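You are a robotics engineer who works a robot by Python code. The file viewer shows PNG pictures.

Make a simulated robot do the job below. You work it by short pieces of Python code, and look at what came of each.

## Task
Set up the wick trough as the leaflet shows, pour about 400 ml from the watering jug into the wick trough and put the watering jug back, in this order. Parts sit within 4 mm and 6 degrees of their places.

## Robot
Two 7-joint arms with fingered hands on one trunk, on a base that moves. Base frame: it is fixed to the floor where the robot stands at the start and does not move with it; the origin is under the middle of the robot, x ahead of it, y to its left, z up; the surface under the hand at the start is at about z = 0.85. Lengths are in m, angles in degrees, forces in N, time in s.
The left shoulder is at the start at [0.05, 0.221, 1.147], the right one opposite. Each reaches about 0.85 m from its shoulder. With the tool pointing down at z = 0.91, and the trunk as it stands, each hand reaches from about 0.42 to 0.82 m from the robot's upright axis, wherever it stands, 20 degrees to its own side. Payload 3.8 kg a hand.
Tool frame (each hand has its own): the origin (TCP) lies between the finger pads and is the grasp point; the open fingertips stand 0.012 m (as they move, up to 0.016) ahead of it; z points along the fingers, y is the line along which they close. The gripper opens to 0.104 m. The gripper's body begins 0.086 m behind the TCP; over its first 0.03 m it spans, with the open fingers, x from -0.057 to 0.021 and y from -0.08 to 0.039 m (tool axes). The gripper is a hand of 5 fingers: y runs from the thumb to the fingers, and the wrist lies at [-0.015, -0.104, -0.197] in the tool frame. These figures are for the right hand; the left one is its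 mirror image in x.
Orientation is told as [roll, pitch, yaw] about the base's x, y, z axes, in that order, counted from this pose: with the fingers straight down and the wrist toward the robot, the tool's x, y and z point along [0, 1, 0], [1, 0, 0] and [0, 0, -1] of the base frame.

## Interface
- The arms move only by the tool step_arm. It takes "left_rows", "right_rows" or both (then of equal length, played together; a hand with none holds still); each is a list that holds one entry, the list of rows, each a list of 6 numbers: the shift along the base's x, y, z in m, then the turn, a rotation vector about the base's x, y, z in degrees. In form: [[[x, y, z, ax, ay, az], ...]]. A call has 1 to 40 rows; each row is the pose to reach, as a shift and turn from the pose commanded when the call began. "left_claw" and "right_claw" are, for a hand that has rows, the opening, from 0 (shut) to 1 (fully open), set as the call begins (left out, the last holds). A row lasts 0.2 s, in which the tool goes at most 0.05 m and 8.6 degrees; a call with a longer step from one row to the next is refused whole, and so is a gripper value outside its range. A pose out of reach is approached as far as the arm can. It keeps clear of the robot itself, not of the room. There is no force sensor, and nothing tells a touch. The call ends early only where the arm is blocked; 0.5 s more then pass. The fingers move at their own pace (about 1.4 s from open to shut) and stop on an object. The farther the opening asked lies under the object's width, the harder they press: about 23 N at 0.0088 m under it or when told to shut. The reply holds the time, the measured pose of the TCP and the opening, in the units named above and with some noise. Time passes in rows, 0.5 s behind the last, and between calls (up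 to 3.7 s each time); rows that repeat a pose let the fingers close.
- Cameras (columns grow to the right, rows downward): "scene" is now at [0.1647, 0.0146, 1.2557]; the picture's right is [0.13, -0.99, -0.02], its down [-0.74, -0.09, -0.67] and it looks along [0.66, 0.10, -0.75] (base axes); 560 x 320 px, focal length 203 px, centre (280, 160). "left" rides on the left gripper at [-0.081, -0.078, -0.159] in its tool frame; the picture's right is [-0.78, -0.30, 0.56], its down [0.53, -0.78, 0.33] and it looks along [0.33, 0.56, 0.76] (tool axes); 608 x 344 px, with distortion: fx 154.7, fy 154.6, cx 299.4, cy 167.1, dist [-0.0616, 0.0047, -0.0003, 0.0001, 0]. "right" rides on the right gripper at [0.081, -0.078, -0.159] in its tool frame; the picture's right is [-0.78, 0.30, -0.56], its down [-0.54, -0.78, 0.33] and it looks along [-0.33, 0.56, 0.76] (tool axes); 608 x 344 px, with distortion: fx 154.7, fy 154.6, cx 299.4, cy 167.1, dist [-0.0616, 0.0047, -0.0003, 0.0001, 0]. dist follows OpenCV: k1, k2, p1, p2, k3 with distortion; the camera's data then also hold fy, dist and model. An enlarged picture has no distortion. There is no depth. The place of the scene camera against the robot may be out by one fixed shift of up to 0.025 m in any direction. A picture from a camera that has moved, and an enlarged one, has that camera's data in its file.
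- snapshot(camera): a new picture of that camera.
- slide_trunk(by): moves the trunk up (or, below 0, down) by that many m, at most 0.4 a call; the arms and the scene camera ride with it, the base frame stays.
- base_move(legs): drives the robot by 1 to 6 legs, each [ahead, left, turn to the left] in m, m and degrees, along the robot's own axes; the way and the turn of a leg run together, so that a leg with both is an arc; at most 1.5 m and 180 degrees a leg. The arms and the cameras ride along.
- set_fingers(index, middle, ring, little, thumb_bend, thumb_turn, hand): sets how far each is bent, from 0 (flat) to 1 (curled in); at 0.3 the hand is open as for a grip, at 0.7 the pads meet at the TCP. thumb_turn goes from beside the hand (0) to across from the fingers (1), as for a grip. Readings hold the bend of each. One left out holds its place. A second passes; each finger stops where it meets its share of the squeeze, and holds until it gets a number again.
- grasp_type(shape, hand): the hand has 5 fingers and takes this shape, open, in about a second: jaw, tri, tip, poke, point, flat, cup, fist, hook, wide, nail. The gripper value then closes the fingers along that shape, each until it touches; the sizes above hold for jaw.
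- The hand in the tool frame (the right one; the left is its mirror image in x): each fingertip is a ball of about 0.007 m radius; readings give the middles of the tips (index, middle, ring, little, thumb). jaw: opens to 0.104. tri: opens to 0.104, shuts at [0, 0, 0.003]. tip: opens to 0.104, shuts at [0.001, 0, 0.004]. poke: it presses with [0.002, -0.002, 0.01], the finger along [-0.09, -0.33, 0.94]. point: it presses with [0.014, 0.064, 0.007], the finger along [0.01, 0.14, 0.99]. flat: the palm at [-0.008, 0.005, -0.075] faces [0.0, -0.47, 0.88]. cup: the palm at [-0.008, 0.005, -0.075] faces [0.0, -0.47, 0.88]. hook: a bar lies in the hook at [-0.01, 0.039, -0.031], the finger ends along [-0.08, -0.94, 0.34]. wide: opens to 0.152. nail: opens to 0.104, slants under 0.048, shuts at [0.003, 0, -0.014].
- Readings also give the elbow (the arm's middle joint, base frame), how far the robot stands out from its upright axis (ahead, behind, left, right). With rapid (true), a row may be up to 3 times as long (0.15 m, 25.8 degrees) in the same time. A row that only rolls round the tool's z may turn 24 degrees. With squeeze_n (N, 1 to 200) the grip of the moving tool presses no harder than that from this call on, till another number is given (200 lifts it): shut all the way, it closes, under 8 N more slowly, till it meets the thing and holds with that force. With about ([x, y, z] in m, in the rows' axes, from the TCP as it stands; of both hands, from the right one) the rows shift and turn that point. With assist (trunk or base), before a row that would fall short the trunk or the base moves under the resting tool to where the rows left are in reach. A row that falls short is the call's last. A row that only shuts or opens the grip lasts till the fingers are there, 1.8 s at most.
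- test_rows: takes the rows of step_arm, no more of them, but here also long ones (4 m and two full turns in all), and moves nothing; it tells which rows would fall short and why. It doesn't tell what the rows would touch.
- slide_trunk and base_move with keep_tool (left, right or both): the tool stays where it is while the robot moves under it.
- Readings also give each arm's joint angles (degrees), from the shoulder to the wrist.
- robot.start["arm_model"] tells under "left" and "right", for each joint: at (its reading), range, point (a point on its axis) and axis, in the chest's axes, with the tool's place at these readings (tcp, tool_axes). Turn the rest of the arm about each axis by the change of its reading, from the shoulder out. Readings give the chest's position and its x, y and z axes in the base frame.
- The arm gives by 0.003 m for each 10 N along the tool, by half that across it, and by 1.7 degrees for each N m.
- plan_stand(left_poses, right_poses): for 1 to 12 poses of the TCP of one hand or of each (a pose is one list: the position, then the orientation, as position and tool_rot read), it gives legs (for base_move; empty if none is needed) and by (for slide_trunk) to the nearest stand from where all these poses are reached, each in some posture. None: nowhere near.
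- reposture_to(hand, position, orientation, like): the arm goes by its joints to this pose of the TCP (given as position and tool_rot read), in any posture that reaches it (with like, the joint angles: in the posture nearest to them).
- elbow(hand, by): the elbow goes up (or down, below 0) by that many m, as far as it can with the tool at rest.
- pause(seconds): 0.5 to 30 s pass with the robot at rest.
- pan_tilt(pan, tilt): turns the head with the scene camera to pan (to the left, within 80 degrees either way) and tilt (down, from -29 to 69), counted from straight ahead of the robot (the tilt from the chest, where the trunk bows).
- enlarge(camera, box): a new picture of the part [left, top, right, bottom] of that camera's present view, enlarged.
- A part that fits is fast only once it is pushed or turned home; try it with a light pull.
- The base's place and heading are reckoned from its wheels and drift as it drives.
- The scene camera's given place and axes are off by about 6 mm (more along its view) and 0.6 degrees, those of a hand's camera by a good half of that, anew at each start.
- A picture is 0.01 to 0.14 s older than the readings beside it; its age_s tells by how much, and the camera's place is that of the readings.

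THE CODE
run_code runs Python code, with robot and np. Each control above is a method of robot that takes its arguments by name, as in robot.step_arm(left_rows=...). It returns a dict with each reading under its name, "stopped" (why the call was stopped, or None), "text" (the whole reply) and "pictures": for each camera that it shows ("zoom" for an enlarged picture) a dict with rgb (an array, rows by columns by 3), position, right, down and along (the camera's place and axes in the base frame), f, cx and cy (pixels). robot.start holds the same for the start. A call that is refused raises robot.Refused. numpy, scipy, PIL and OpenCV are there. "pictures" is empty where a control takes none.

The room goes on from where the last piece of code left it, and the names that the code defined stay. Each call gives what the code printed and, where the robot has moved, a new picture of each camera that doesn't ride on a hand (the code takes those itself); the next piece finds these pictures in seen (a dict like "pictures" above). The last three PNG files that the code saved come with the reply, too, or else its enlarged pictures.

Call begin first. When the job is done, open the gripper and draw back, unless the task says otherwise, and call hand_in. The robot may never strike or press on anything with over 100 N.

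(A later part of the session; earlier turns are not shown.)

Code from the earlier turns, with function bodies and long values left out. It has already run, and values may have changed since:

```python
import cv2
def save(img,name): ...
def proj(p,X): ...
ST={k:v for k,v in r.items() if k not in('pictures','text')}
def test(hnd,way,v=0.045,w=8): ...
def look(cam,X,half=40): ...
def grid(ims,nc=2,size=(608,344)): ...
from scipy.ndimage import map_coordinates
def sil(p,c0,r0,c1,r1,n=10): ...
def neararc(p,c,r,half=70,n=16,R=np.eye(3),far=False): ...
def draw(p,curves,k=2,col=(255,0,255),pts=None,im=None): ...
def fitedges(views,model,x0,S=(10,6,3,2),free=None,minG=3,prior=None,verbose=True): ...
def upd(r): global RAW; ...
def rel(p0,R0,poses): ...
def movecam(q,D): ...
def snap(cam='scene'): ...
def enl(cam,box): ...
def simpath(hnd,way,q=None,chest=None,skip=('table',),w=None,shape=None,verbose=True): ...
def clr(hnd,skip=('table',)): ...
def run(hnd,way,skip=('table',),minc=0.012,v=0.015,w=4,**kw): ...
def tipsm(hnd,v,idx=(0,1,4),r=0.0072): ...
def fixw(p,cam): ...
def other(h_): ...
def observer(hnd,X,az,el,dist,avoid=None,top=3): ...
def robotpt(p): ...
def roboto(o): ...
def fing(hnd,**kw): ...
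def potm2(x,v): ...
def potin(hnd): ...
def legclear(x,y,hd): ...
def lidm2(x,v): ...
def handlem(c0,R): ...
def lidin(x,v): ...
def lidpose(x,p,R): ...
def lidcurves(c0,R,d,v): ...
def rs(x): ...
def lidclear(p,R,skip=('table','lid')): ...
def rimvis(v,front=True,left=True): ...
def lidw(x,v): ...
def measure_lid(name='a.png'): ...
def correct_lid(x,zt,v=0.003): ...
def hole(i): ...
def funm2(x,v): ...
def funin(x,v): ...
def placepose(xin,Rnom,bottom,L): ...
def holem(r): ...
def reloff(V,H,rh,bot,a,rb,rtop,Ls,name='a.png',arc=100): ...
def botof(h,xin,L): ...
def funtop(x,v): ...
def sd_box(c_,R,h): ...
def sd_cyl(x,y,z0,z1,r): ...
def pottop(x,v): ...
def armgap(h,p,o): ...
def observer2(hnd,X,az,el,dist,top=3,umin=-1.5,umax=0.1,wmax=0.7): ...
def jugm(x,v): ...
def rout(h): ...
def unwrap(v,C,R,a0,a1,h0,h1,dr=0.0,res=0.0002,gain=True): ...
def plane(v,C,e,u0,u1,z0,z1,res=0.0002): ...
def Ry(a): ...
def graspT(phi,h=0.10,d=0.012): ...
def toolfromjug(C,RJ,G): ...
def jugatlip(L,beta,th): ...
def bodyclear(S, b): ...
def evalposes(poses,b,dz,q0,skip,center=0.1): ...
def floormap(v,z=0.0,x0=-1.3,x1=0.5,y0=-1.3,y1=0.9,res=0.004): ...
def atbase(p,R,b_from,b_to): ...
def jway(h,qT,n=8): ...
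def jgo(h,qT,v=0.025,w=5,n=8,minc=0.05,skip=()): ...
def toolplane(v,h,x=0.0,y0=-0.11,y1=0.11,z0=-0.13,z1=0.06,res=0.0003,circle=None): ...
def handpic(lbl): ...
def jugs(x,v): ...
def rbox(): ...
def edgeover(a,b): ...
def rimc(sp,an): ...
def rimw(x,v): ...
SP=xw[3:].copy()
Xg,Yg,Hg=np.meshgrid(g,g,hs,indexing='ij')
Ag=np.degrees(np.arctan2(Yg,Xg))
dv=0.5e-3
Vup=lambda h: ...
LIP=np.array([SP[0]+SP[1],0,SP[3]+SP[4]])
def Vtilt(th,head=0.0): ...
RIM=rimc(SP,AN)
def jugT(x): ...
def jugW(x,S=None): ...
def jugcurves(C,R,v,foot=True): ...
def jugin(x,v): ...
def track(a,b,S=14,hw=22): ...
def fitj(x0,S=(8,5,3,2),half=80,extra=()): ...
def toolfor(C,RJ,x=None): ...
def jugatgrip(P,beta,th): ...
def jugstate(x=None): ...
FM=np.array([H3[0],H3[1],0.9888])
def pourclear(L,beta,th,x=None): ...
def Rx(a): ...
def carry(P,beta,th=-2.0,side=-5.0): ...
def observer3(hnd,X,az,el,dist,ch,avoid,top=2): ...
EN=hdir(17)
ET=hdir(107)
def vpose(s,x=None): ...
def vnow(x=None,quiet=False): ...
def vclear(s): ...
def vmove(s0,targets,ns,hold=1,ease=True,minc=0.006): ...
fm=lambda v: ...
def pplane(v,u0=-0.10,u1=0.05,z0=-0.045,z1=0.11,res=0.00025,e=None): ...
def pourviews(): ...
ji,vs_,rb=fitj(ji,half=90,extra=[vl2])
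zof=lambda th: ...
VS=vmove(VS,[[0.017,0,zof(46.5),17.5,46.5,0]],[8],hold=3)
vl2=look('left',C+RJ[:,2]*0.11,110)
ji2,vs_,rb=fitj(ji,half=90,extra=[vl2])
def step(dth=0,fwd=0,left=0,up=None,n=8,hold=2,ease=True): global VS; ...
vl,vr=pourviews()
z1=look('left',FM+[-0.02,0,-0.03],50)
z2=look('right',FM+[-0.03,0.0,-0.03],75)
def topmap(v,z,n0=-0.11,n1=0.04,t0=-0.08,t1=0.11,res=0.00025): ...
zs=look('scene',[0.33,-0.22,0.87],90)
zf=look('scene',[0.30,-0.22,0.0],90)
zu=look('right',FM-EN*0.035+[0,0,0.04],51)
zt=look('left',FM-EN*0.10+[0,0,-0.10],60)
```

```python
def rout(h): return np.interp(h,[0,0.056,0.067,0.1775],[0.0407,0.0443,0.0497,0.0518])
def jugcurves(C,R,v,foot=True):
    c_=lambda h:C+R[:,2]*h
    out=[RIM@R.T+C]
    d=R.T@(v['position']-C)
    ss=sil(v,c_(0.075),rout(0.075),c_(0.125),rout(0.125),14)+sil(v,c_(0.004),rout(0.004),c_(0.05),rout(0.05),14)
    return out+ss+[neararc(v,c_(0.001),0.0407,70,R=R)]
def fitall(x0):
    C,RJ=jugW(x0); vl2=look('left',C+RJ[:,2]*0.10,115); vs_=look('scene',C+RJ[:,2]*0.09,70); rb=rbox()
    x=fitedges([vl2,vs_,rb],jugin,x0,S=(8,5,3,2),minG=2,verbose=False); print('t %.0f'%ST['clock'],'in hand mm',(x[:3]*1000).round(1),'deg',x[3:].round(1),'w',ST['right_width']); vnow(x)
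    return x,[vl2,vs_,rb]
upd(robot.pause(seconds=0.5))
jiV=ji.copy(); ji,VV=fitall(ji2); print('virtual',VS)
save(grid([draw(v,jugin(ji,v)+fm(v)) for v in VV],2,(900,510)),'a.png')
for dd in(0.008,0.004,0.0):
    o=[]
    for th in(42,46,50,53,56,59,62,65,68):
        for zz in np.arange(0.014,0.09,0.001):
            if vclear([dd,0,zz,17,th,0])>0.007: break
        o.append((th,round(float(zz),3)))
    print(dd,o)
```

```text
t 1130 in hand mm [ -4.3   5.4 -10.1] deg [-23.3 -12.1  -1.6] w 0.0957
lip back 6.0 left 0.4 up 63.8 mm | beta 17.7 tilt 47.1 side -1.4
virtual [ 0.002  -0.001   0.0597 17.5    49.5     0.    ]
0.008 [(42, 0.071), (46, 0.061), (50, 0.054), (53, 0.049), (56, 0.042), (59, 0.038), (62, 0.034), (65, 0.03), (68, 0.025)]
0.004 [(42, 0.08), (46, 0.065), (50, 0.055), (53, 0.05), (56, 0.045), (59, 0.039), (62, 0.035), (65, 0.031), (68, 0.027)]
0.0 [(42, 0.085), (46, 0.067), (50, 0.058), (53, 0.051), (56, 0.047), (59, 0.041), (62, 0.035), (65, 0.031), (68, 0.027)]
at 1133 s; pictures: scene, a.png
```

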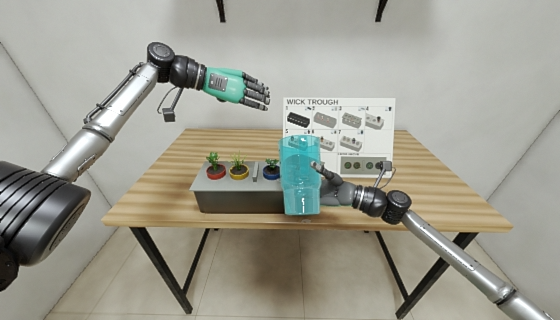

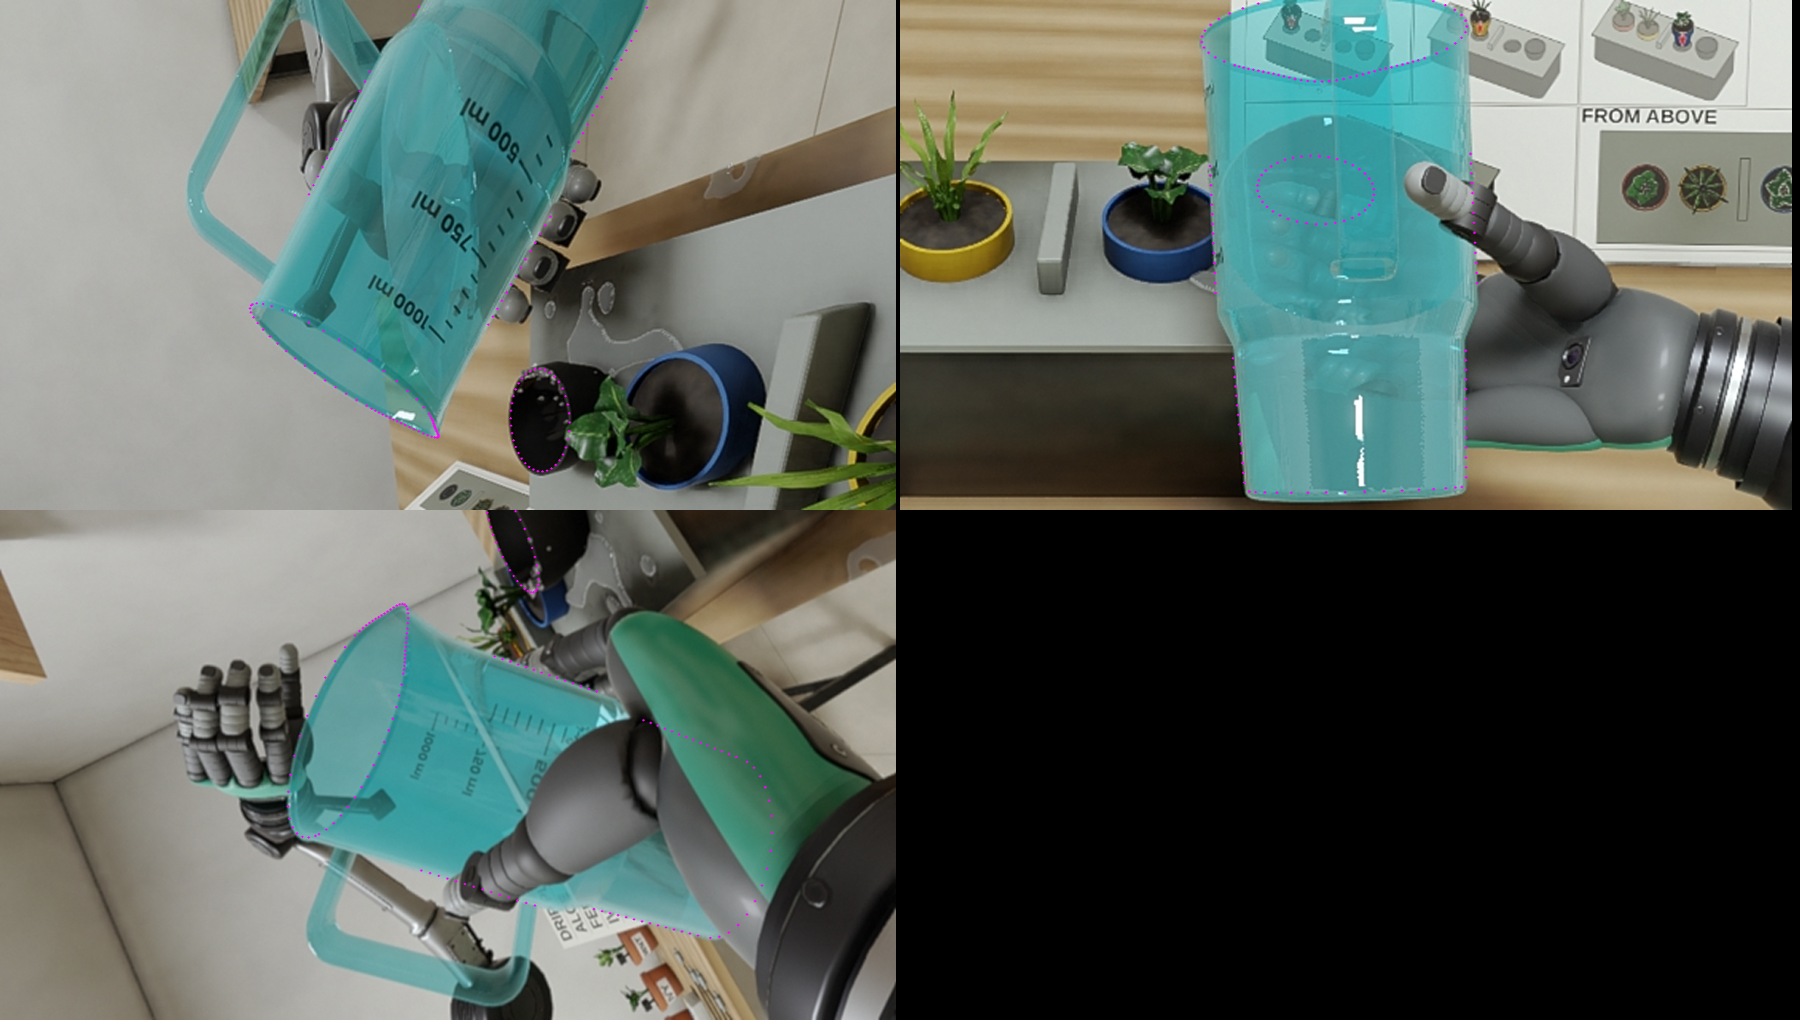

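```python
ZT={38:0.088,42:0.079,46:0.065,50:0.055,53:0.050,56:0.045,59:0.039,62:0.035,65:0.031,68:0.027,72:0.024}
zof=lambda th:float(np.interp(th,list(ZT),list(ZT.values())))
def boxes():
    X=FM-EN*0.025+[0,0,0.025]; out={}
    for cam,hw in(('left',62),('right',85)):
        s=snap(cam); u,v=proj(s,X)[0]; hh=hw*344/608; u=np.clip(u,hw,608-hw); v=np.clip(v,hh,344-hh); out[cam]=[u-hw,v-hh,u+hw,v+hh]
    return out
def prep(ths,dds=None,s0=None):
    s0=VS if s0 is None else s0; ss=[]
    for i,t in enumerate(ths):
        s=np.array(s0).copy(); s[4]=t; s[2]=zof(t)
        if dds is not None: s[0]=dds[i]
        ss.append(s)
    p0,R0=vpose(s0); return rel(p0,R0,[vpose(s) for s in ss]),ss[-1],min(vclear(s) for s in ss)
VS=vnow(); VS=vmove(VS,[[0.005,0,zof(47.5),17.5,47.5,-0.3]],[5],hold=2); vnow()
B=boxes()
up,s1,c1=prep([49.0,51.4,53.2,54.0,54.2,54.4,54.55]); dn,s2,c2=prep([52,49,47,46,46],s0=s1); print(c1,c2)
t0=upd(robot.step_arm(right_rows=[up]))['clock']; mid=vnow(quiet=True)
a1=enl('left',B['left']); a2=enl('right',B['right'])
t1=upd(robot.step_arm(right_rows=[dn]))['clock']; VS=s2; print(t0,t1,mid.round(4))
a3=enl('left',B['left']); z1b=look('left',FM+[-0.02,0,-0.03],50); zt2=look('left',FM-EN*0.10+[0,0,-0.10],60)
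save(np.hstack([pplane(a1),pplane(a2),pplane(a3)]),'a.png')
save(grid([z1['rgb'],z1b['rgb'],zt['rgb'],zt2['rgb']],2,(800,453)),'b.png')
```

```text
lip back 6.0 left 0.4 up 63.8 mm | beta 17.7 tilt 47.1 side -1.4
lip back 4.5 left 1.4 up 64.4 mm | beta 17.7 tilt 47.3 side -0.2
0.007441574156396704 0.0074593056063588445
1142.0 1144.6 [ 0.0051  0.0005  0.0491 17.4142 54.4596  0.0065]
at 1147 s; pictures: scene, a.png, b.png
```

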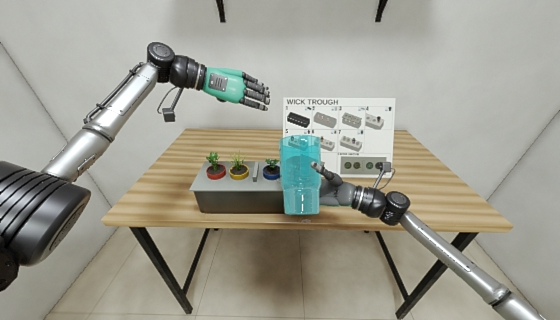

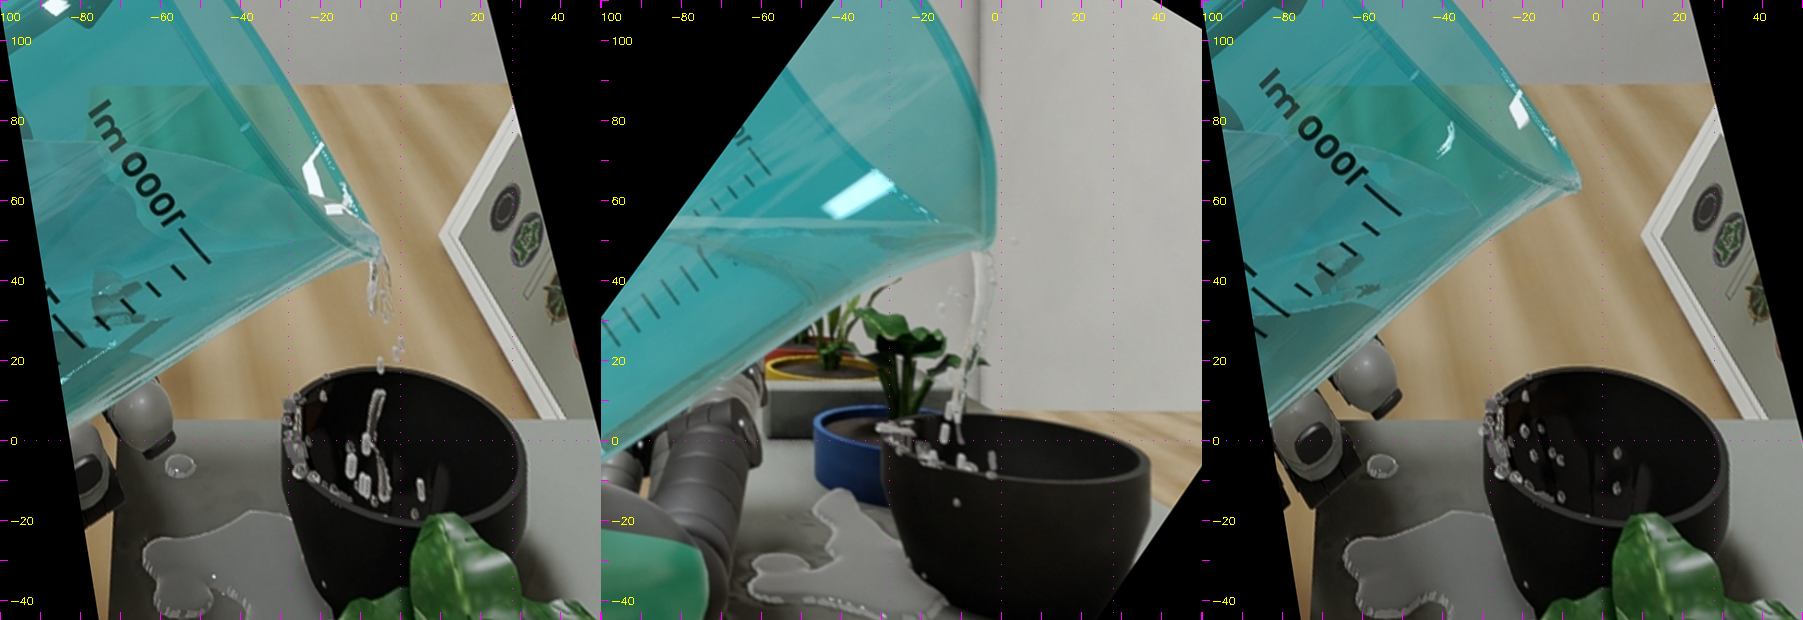

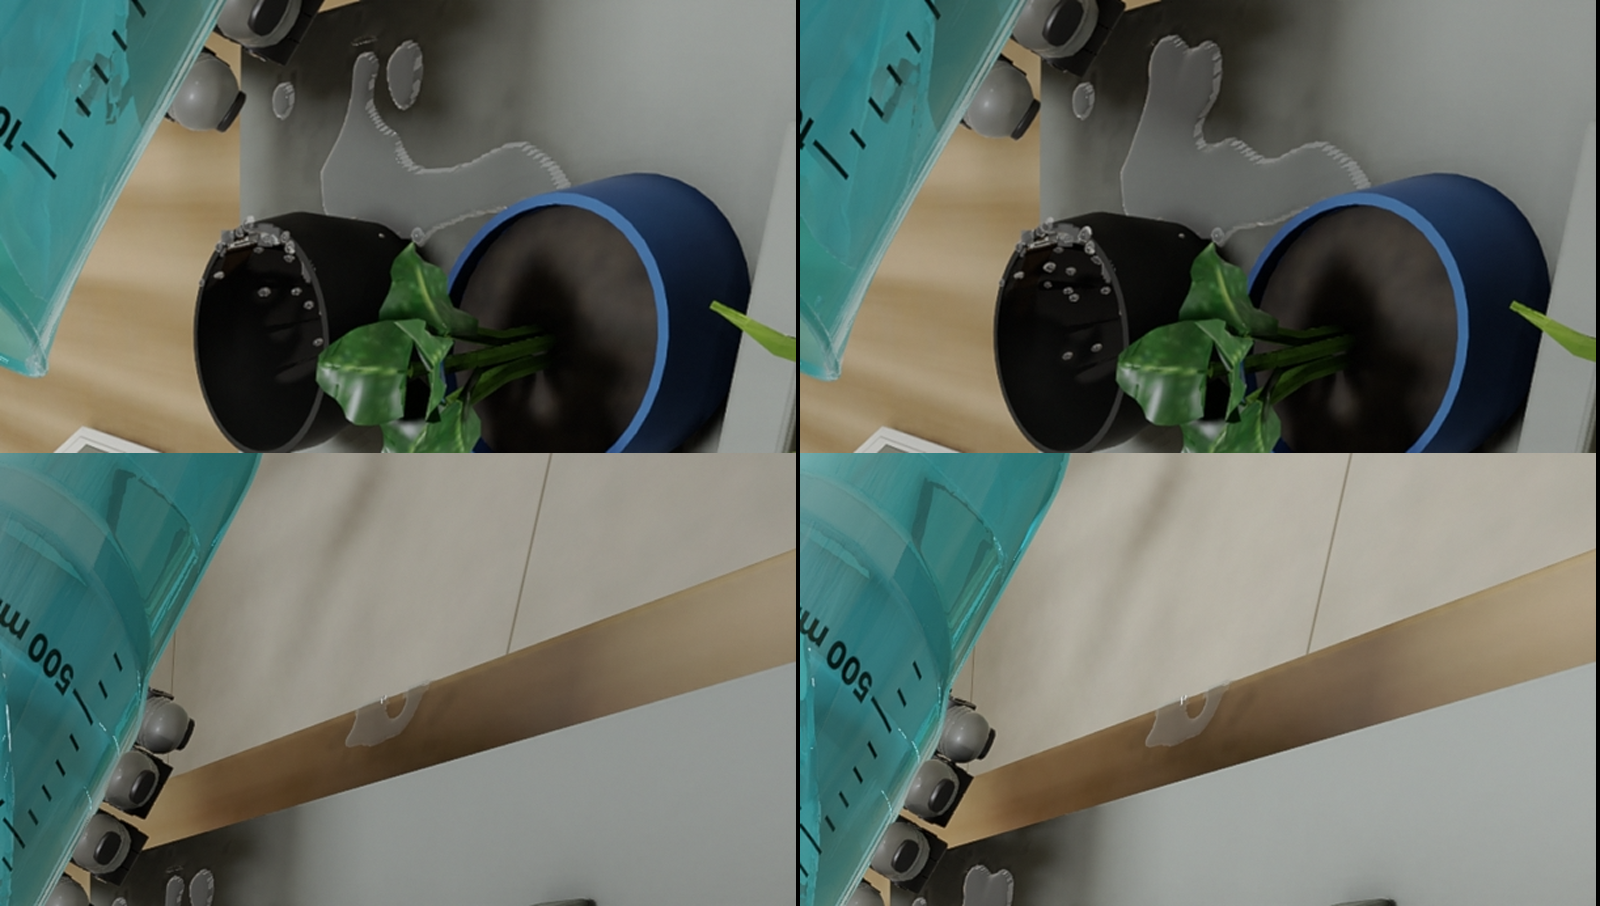

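```python
def rinner(h,an): return rout(h)-0.0014+SP[1]*np.exp(-(an/SP[2])**2)*np.clip((h-0.125)/0.052,0,1)**2
rin=rinner(Hg,Ag); ins=(np.hypot(Xg,Yg)<rin)&(Hg>0.002)&(Hg<0.178); PX=Xg[ins]; PY=Yg[ins]; PH=Hg[ins]
print([(h,round(Vup(h))) for h in(0.0746,0.0882,0.1078,0.1216,0.1538)])
def waterline(C,R,zw,ans=np.arange(-180,180,5.)):
    out=[]; hh=np.linspace(0.002,0.177,351)
    for a in ans:
        r=rinner(hh,a); P=np.c_[r*np.cos(np.radians(a)),r*np.sin(np.radians(a)),hh]@R.T+C; k=np.where(P[:,2]>zw)[0]
        if len(k) and k[0]>0: out.append(P[k[0]])
    return np.array(out)
def Vlevel(C,R,zw): return (C[2]+PX*R[2,0]+PY*R[2,1]+PH*R[2,2]<zw).sum()*dv
ji,VV=fitall(ji); C,RJ=jugW(ji); L=C+RJ@LIP
vr=look('right',FM-EN*0.06+[0,0,0.06],85); vl=look('left',C+RJ[:,2]*0.11,80)
ims=[]
for v in(vr,vl):
    ims.append(draw(v,[waterline(C,RJ,L[2]-d) for d in(0.005,0.015)]))
for d in(0.005,0.0075,0.01,0.0125,0.015): print(d,Vlevel(C,RJ,L[2]-d))
save(grid(ims,1,(1216,690)),'a.png'); save(np.hstack([pplane(vr,u0=-0.12),pplane(vl,u0=-0.15,z0=-0.01,z1=0.145)[:620]]),'b.png')
```

```text
[(0.0746, 415), (0.0882, 515), (0.1078, 665), (0.1216, 768), (0.1538, 1020)]
t 1145 in hand mm [ -3.4   5.1 -11.3] deg [-23.5 -11.7  -0.2] w 0.0956
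lip back 5.0 left 1.3 up 65.2 mm | beta 18.6 tilt 46.2 side 0.7
0.005 635.846
0.0075 609.1495
0.01 582.88
0.0125 556.987
0.015 531.431
at 1156 s; pictures: a.png, b.png
```

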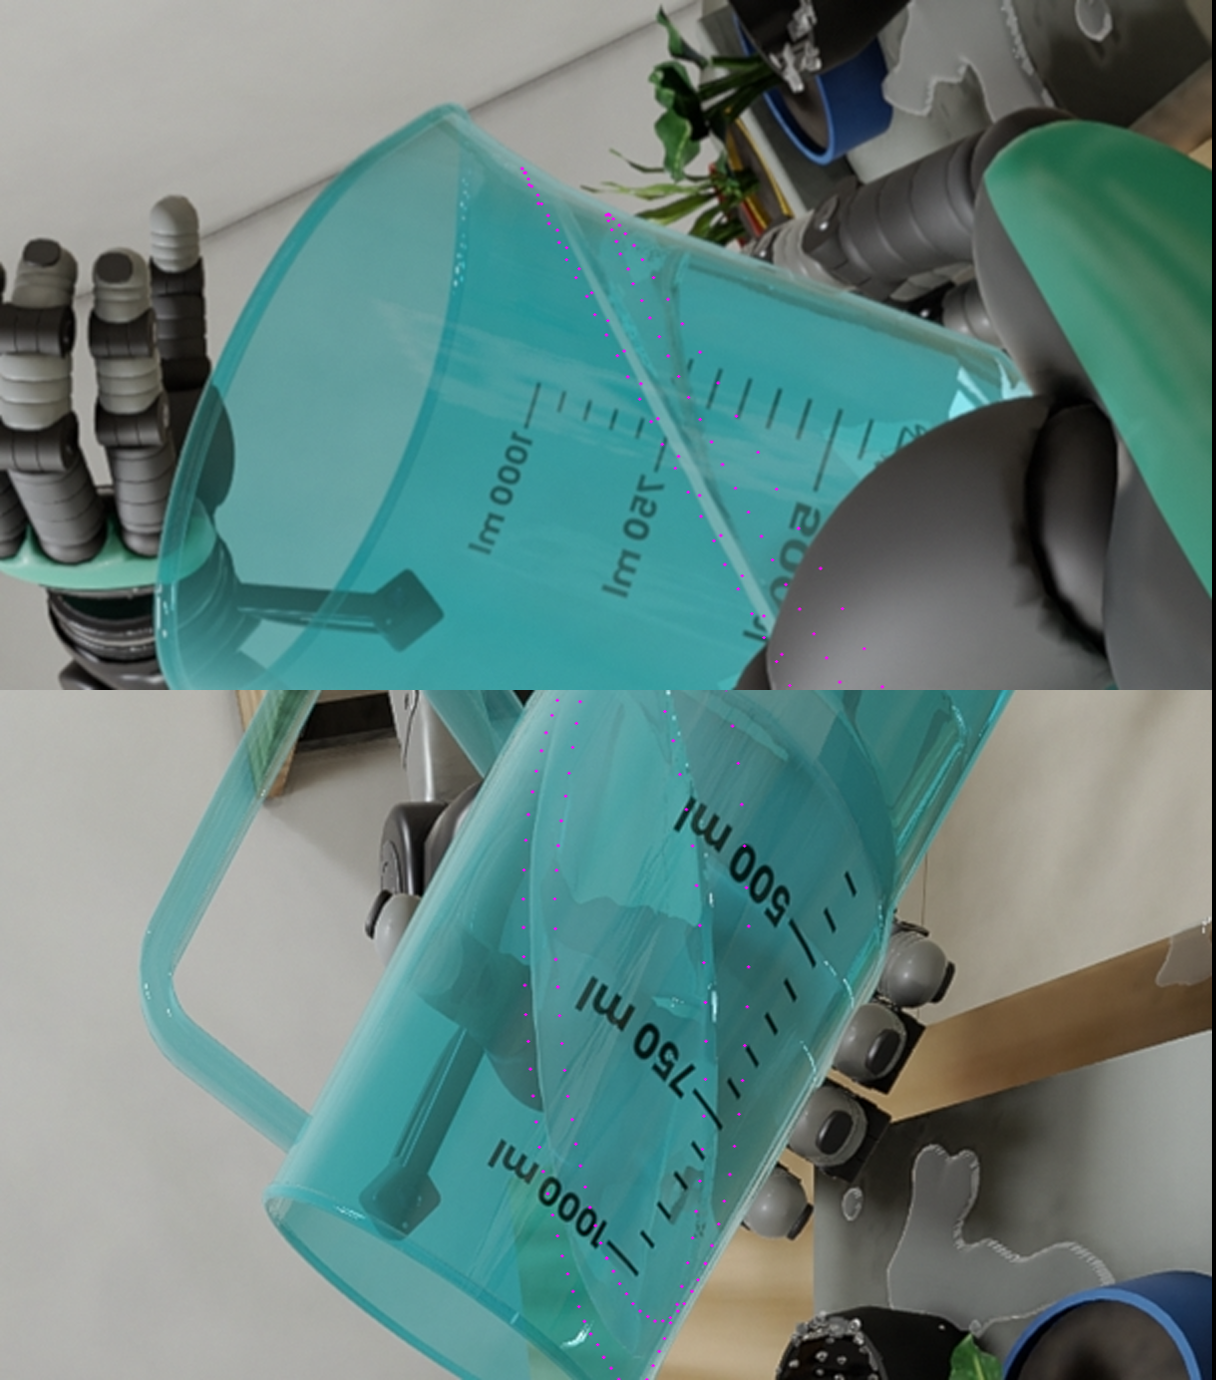

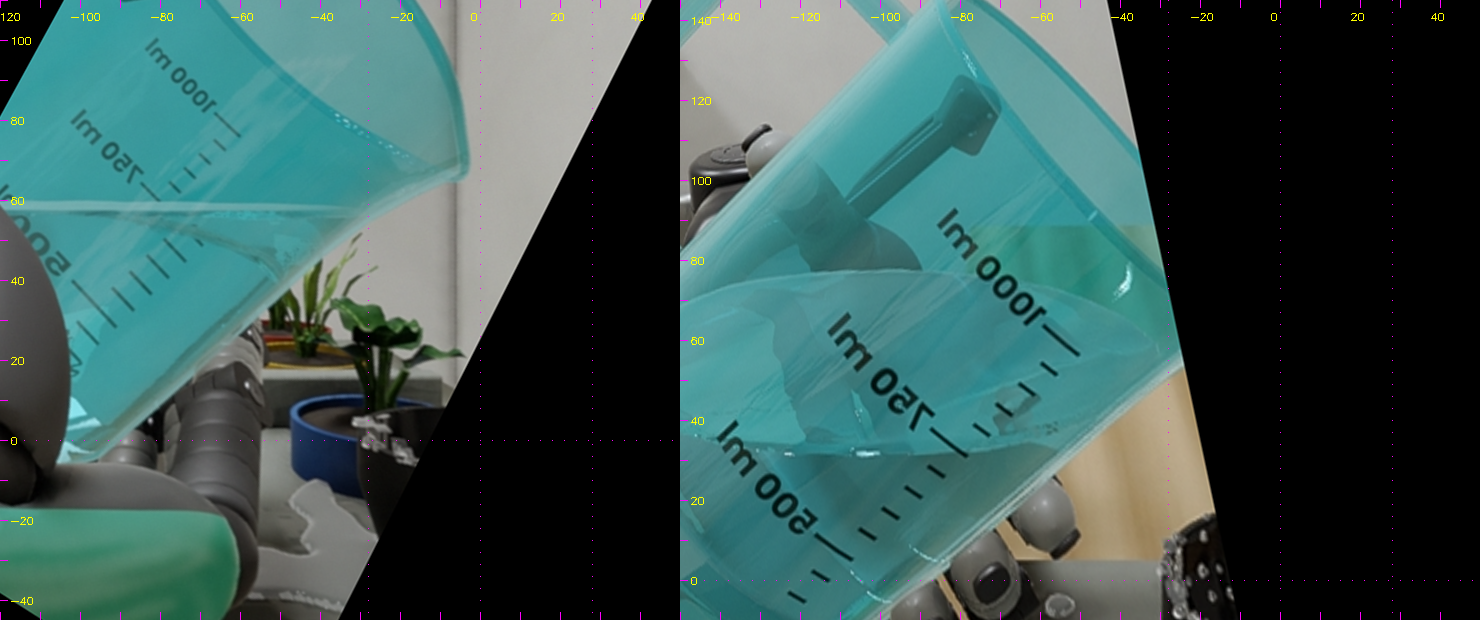

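```python
def wl_fast(C,R,zw,ans):
    a=np.radians(ans); h=np.full(len(a),0.1)
    for _ in range(6):
        r=rinner(np.clip(h,0,0.177),ans); h=(zw-C[2]-r*(np.cos(a)*R[2,0]+np.sin(a)*R[2,1]))/R[2,2]
    r=rinner(np.clip(h,0,0.177),ans); return np.c_[r*np.cos(a),r*np.sin(a),h]@R.T+C
def levelfit(v,x,d0,arcs=((25,100),(-100,-25)),S=(8,5,3,2)):
    C,R=jugW(x,v['ST']); L=C+R@LIP
    m=lambda y,vv:[wl_fast(C,R,L[2]+y[0],np.linspace(a0,a1,26)) for a0,a1 in arcs]
    y=fitedges([v],m,[d0],S=S,minG=1.5,verbose=False); th=np.degrees(np.arccos(R[2,2]))
    print('tilt %.1f level-lip %.1f mm V %.0f'%(th,y[0]*1000,Vlevel(C,R,L[2]+y[0]))); return y[0],draw(v,m(y,v))
xA=fitedges([vl2,vs_,rb],jugin,ji2,S=(5,3,2),minG=2); print(vl2['ST']['clock'],vs_['ST']['clock'],rb['ST']['clock'])
ims=[]
for v,x in((vl2,xA),(rb,xA),(VV[0],ji),(VV[2],ji),(vl,ji),(vr,ji)):
    ims.append(levelfit(v,x,-0.007)[1])
save(grid(ims,2,(860,487)),'a.png')
```

```text
fit [ -0.0033   0.0036  -0.0103 -22.6213 -11.5699  -0.3111] n 327 med|e| 0.44
1097.9 1097.9 1097.9
tilt 44.1 level-lip -7.2 mm V 648
tilt 44.1 level-lip -6.4 mm V 657
tilt 46.2 level-lip -7.6 mm V 608
tilt 46.2 level-lip -6.3 mm V 622
tilt 46.2 level-lip -7.7 mm V 607
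tilt 46.2 level-lip -6.3 mm V 622
at 1156 s; pictures: a.png
```

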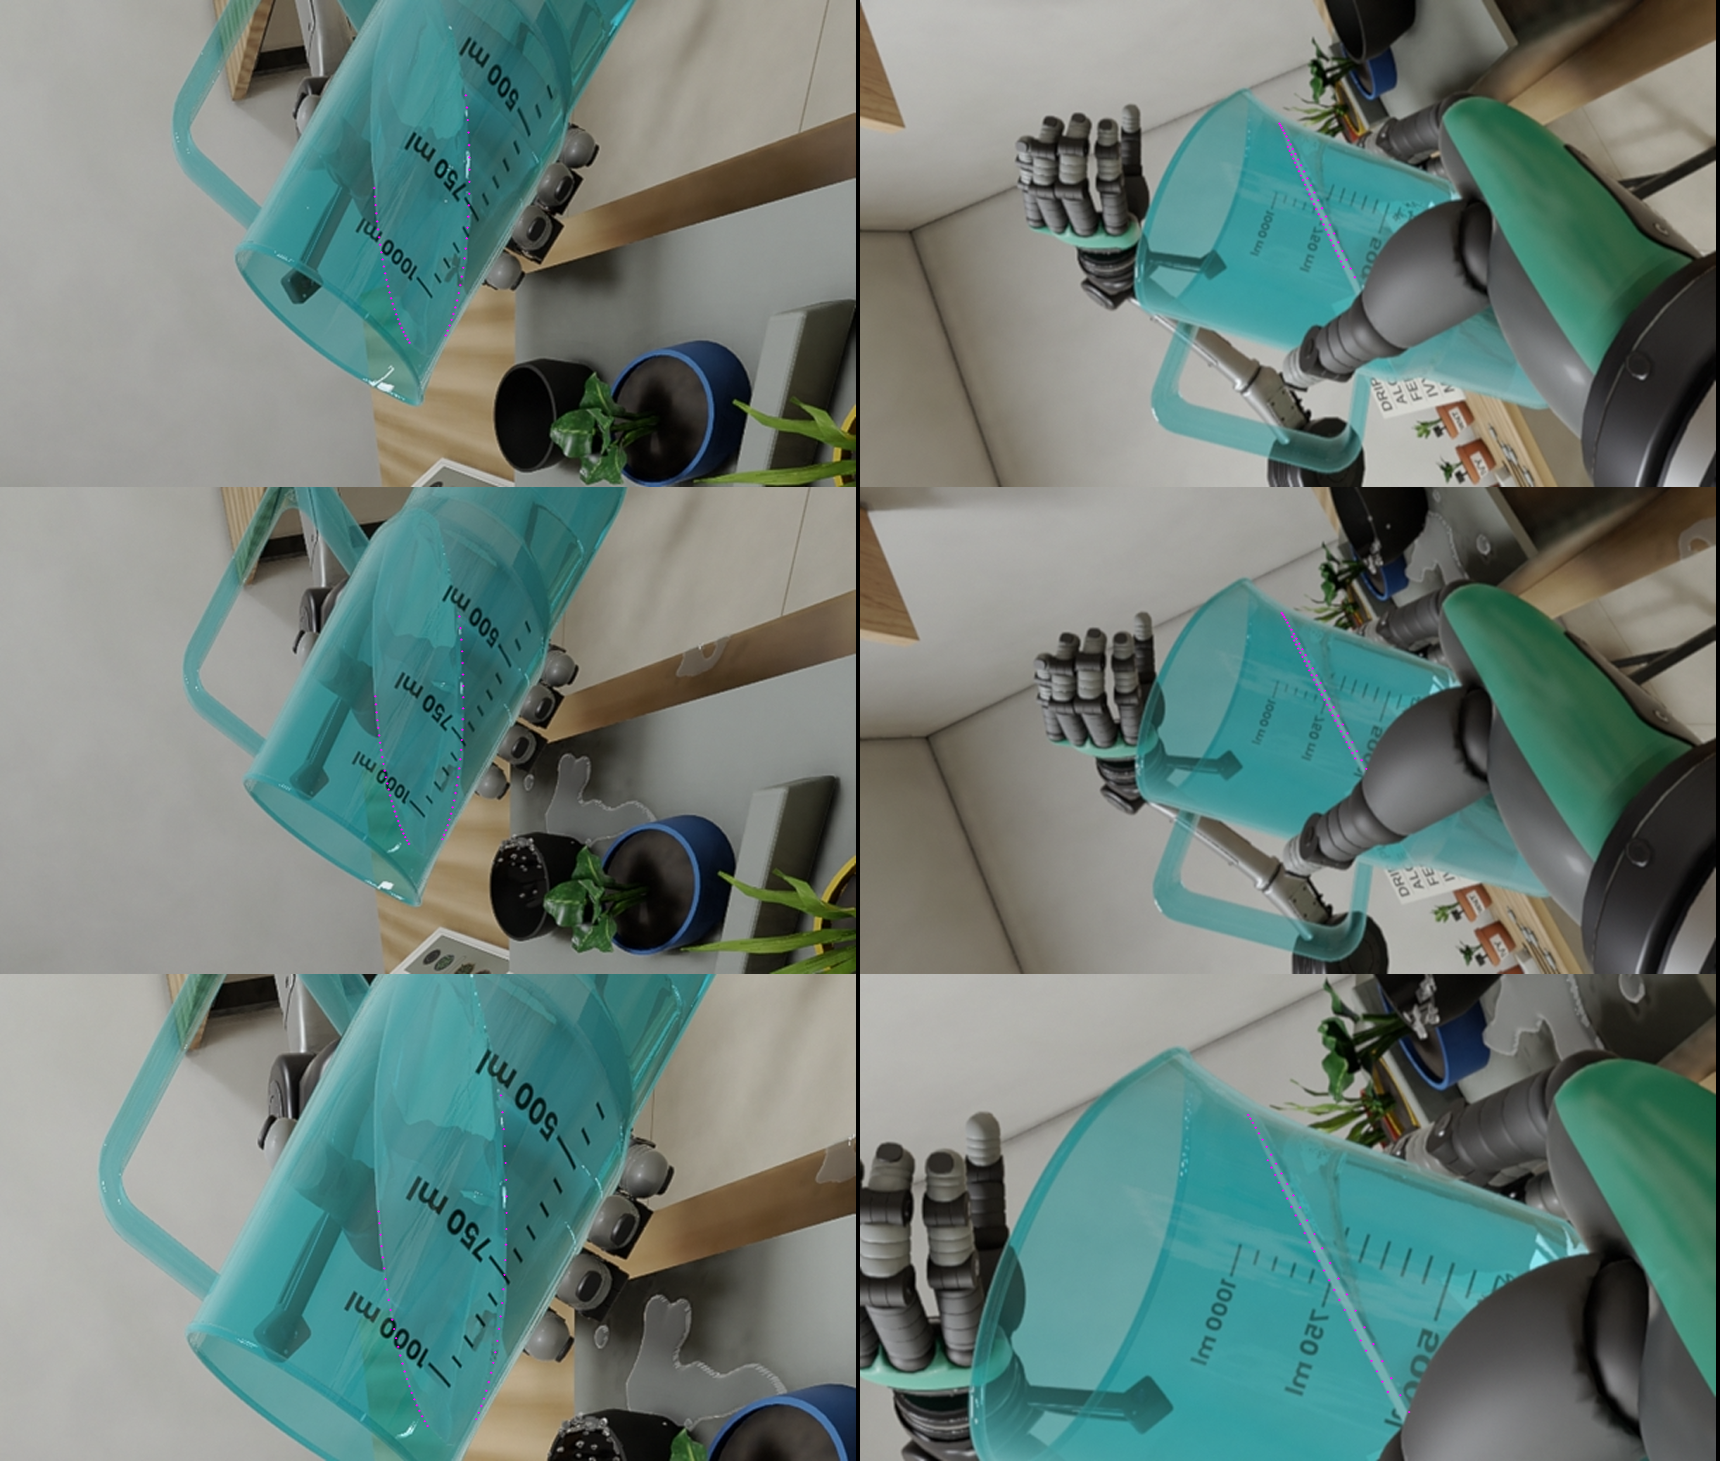

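```python
import time
from scipy.interpolate import RegularGridInterpolator as RGI
THS=np.arange(40,80.1,1.); HSs=np.arange(-0.03,0.0201,0.001); VT=[]
for th in THS:
    s_,c_=np.sin(np.radians(th)),np.cos(np.radians(th)); z=np.sort(PH*c_-PX*s_-(LIP[2]*c_-LIP[0]*s_)); VT.append(np.searchsorted(z,HSs)*dv)
VT=np.array(VT); Vf=lambda th,H:float(RGI((THS,HSs),VT,bounds_error=False,fill_value=None)([[th,H]])[0])
def Hf(th,V):
    i=int(np.clip(th-40,0,len(THS)-1.001)); f=th-40-i; return float(np.interp(V,VT[i]*(1-f)+VT[i+1]*f,HSs))
def quickV(v,x0,H0,pic=False):
    def m(y,vv):
        C,R=jugW(y,vv['ST']); c_=lambda h:C+R[:,2]*h
        return [RIM[::2]@R.T+C]+sil(vv,c_(0.075),rout(0.075),c_(0.13),rout(0.13),12)
    x0=np.array(x0); pr=lambda y:(y-x0)/np.array([.003,.0015,.003,1,1.5,1])
    x=fitedges([v],m,x0,S=(6,3,2),minG=2,free=[0,1,2,3,4],prior=pr,verbose=False)
    C,R=jugW(x,v['ST']); L=C+R@LIP; im=cv2.GaussianBlur(np.sqrt(v['rgb'].astype(np.float32)*255),(0,0),0.8)
    th=np.degrees(np.arccos(R[2,2])); amax=100 if th<56 else 72; an=np.r_[np.linspace(22,amax,50),np.linspace(-amax,-22,50)]
    Hs=np.arange(H0-0.006,H0+0.0061,0.00025); P=[]
    for H in Hs:
        uv=proj(v,wl_fast(C,R,L[2]+H,an))-0.5; P.append(np.stack([map_coordinates(im[...,ch],[uv[:,1],uv[:,0]],order=1,mode='nearest') for ch in range(3)],-1))
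    P=np.array(P); g=np.minimum(np.linalg.norm(P[3:]-P[:-3],axis=-1),7); Hm=(Hs[3:]+Hs[:-3])/2
    gn=gaussian_filter1d(g[:,:50].mean(1),1.2); gf=gaussian_filter1d(g[:,50:].mean(1),1.2); Hn=Hm[gn.argmax()]; Hfar=Hm[gf.argmax()]; H=(Hn+Hfar)/2
    V=Vf(th,H); out=dict(th=th,H=H,Hn=Hn,Hf=Hfar,V=V,x=x,qn=gn.max()/np.median(gn),qf=gf.max()/np.median(gf))
    if pic: out['im']=draw(v,m(x,v)+[wl_fast(C,R,L[2]+Hn,an[:50:2]),wl_fast(C,R,L[2]+Hfar,an[50::2])])
    return out
from scipy.ndimage import gaussian_filter1d
fmt=lambda o:'th %.1f H %.1f (near %.1f far %.1f) V %.0f q %.1f %.1f'%(o['th'],o['H']*1e3,o['Hn']*1e3,o['Hf']*1e3,o['V'],o['qn'],o['qf'])
rs=np.random.RandomState(0); ims=[]
for v,x,H0 in((vl2,xA,-0.007),(VV[0],ji,-0.007),(a1,ji,0.006),(a3,ji,-0.007)):
    for k in range(3):
        t=time.time(); o=quickV(v,x+(rs.randn(6)*[.002,.001,.002,.7,1,.5] if k else 0),H0+(rs.randn()*0.002 if k else 0),pic=k==0); print('%.2fs'%(time.time()-t),fmt(o))
        if k==0: ims.append(o['im'])
    print()
levelfit(a2,ji,0.006,arcs=((-70,-20),))
save(grid(ims,2,(860,487)),'a.png')
```

```text
0.13s th 44.4 H -6.6 (near -6.6 far -6.6) V 649 q 1.4 2.0
0.20s th 45.7 H -6.0 (near -6.5 far -5.5) V 635 q 1.5 1.5
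0.13s th 44.4 H -6.6 (near -6.6 far -6.6) V 649 q 1.4 1.9

0.11s th 46.6 H -6.7 (near -6.6 far -6.9) V 611 q 1.2 1.8
0.14s th 46.5 H -7.0 (near -7.2 far -6.7) V 610 q 1.5 2.3
0.15s th 46.1 H -7.4 (near -7.2 far -7.5) V 613 q 1.2 1.8

0.15s th 54.8 H 6.6 (near 6.1 far 7.1) V 612 q 1.4 1.5
0.14s th 54.7 H 8.7 (near 8.7 far 8.7) V 641 q 1.3 1.9
0.13s th 54.8 H 6.8 (near 6.5 far 7.0) V 615 q 1.4 2.0

0.16s th 47.0 H -8.9 (near -10.1 far -7.6) V 581 q 1.4 2.1
0.15s th 45.9 H -10.1 (near -11.4 far -8.9) V 587 q 1.3 2.2
0.12s th 46.0 H -10.3 (near -11.8 far -8.8) V 585 q 1.8 2.2

tilt 54.5 level-lip 6.5 mm V 618
at 1156 s; pictures: a.png
```

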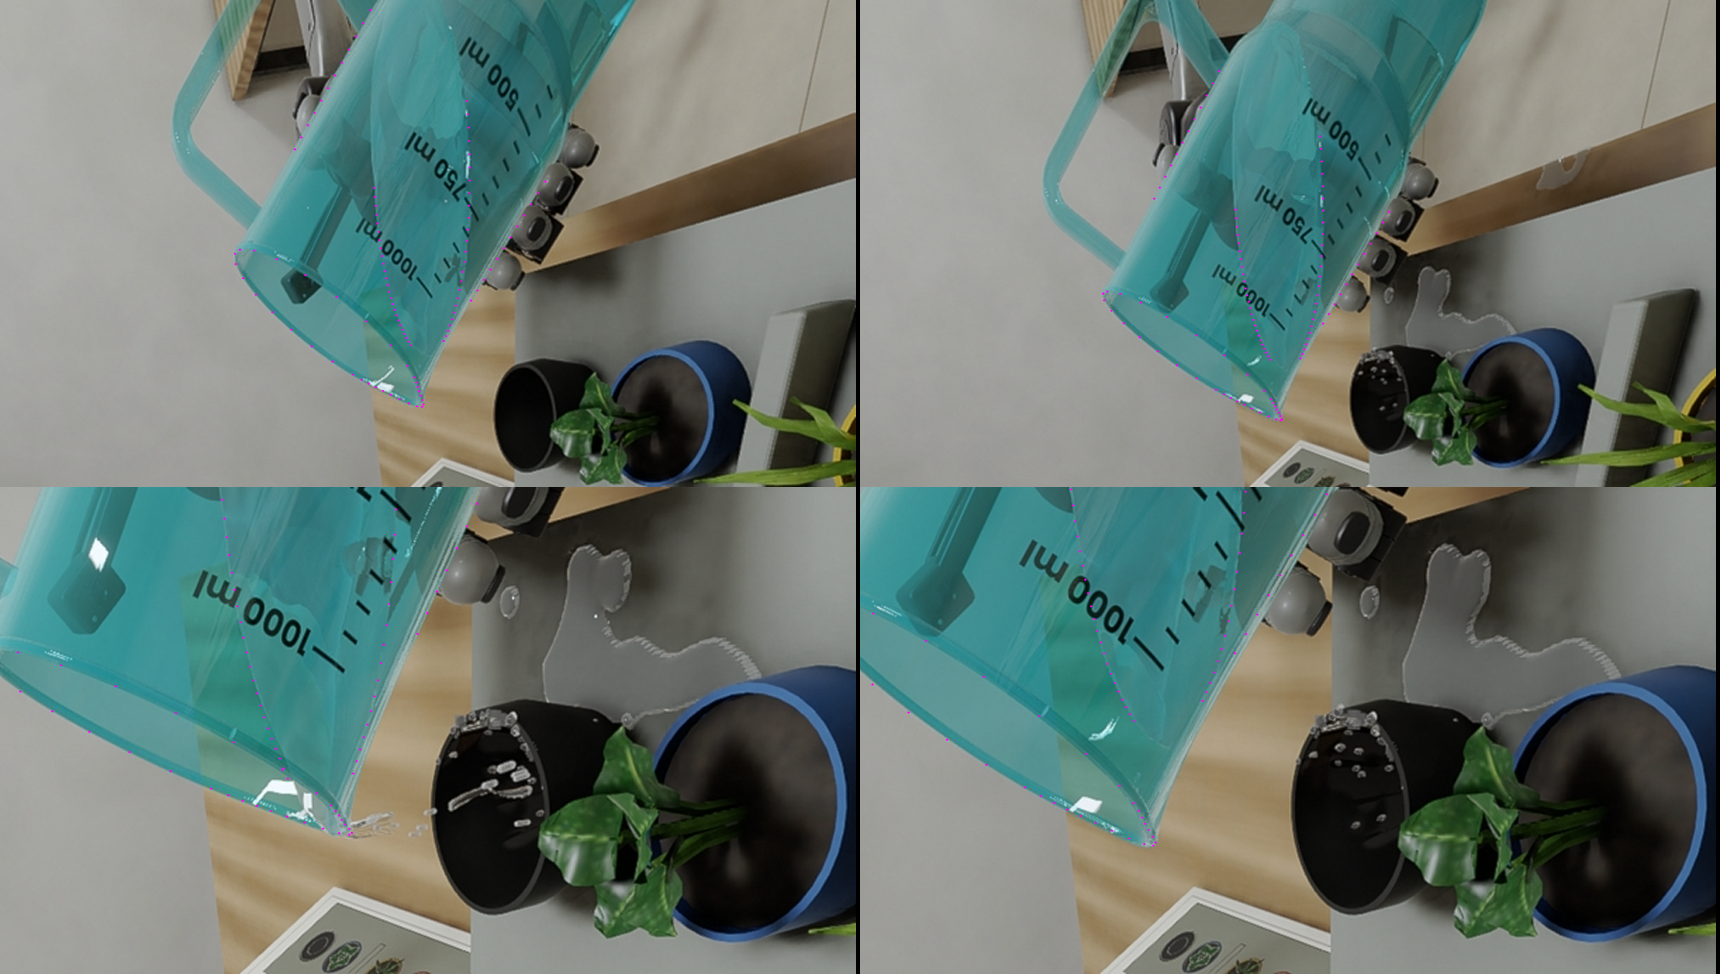

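```python
def simV(V0,ts,ths,k,tq,off=0.0,dt=0.05):
    T=np.arange(ts[0],max(tq)+dt,dt); TH=np.interp(T-0.27,ts,ths)+off; V=V0; Vs=[];Hs=[];Qs=[]
    for th in TH:
        H=Hf(th,V)*1000; Q=k*max(H-3,0)**2; Vs.append(V); Hs.append(H); Qs.append(Q); V-=Q*dt
    return np.interp(tq,T,Vs),np.interp(tq,T,Hs),np.interp(tq,T,Qs)
def times(t0,th0,rows): return [t0]+[t0+0.2*(i+1) for i in range(len(rows))],[th0]+list(rows)
seg1=[48.8,52.3,55.3,56.7,57.2]+[57.2+0.23*(i+1) for i in range(17)]; seg1+=[seg1[-1]+0.45,seg1[-1]+0.9]
seg2=[seg1[-1]+0.5,seg1[-1]+1.0]+[seg1[-1]+1.0+0.22*(i+1) for i in range(13)]; seg2+=[seg2[-1]+0.4,seg2[-1]+0.8]
def seg3(th0,n):
    r=[th0+0.45,th0+0.85]+[th0+0.85+0.17*(i+1) for i in range(n)] if n>=0 else ([th0+0.45] if n==-1 else [])
    e=r[-1] if r else th0
    return r+[e-3,e-6.5,e-9.5,e-11.5,e-12.5,e-13]
print(seg1[-1],seg2[-1])
for k in(0.15,0.3,0.6):
    ta,ha=times(0,46.2,seg1); tb,hb=times(ta[-1]+1.5,seg1[-1],seg2)
    for n in(0,8,16,24):
        tc,hc=times(tb[-1]+1.5,seg2[-1],seg3(seg2[-1],n)); tq=np.arange(0.5,tc[-1]+1.5,0.5)
        V,H,Q=simV(613,ta+tb+tc,ha+hb+hc,k,tq); print(k,n,'end %.0f'%V[-1],'max tilt %.1f'%max(hc),end=' | ')
    print('\n  Q',Q.round(0)); print('  V at B %.0f'%np.interp(tb[-1]+0.85,tq,V),'H',np.interp([ta[-1]+0.85,tb[-1]+0.85],tq,H).round(1))
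ZT={38:0.088,42:0.079,46:0.066,50:0.056,53:0.051,56:0.046,59:0.040,62:0.036,65:0.032,68:0.029,72:0.026,76:0.025}
print([(t,round(vclear([0.005,0,zof(t),17.5,t,0]),4)) for t in range(46,77,3)])
print(test('right',[vpose([0.005,0,zof(t),17.5,t,0]) for t in(52,58,64,70,75)])['text'][:60])
```

```text
62.01 66.67
0.15 0 end 422 max tilt 67.5 | 0.15 8 end 386 max tilt 68.9 | 0.15 16 end 351 max tilt 70.2 | 0.15 24 end 315 max tilt 71.6 | 
  Q [ 0.  5.  8. 10. 11. 12. 14. 15. 16. 19. 18. 16. 14. 18. 19. 20. 21. 22. 23. 26. 23. 20. 19. 22. 22. 22. 22. 22. 22. 22. 22. 22. 22.  1.  0.  0.  0.  0.]
  V at B 452 H [13.8 15.3]
0.3 0 end 373 max tilt 67.5 | 0.3 8 end 336 max tilt 68.9 | 0.3 16 end 300 max tilt 70.2 | 0.3 24 end 265 max tilt 71.6 | 
  Q [ 0. 10. 16. 17. 18. 19. 20. 21. 22. 27. 23. 19. 16. 22. 23. 24. 25. 26. 27. 30. 25. 21. 18. 23. 23. 23. 23. 23. 22. 22. 22. 22. 22.  0.  0.  0.  0.  0.]
  V at B 403 H [11.6 12. ]
0.6 0 end 336 max tilt 67.5 | 0.6 8 end 300 max tilt 68.9 | 0.6 16 end 265 max tilt 70.2 | 0.6 24 end 231 max tilt 71.6 | 
  Q [ 0. 19. 27. 26. 26. 26. 26. 26. 27. 32. 26. 20. 16. 24. 25. 26. 27. 28. 28. 33. 25. 19. 16. 22. 22. 22. 22. 22. 22. 22. 22. 21. 21.  0.  0.  0.  0.  0.]
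  V at B 364 H [9.3 9.3]
[(46, np.float64(0.0099)), (49, np.float64(0.0097)), (52, np.float64(0.0097)), (55, np.float64(0.0096)), (58, np.float64(0.0096)), (61, np.float64(0.0106)), (64, np.float64(0.0102)), (67, np.float64(0.0108)), (70, np.float64(0.0126)), (73, np.float64(0.012)), (76, np.float64(0.0114))]
every row is in reach
right fingertips at the last pose, as
at 1161 s; pictures: scene
```

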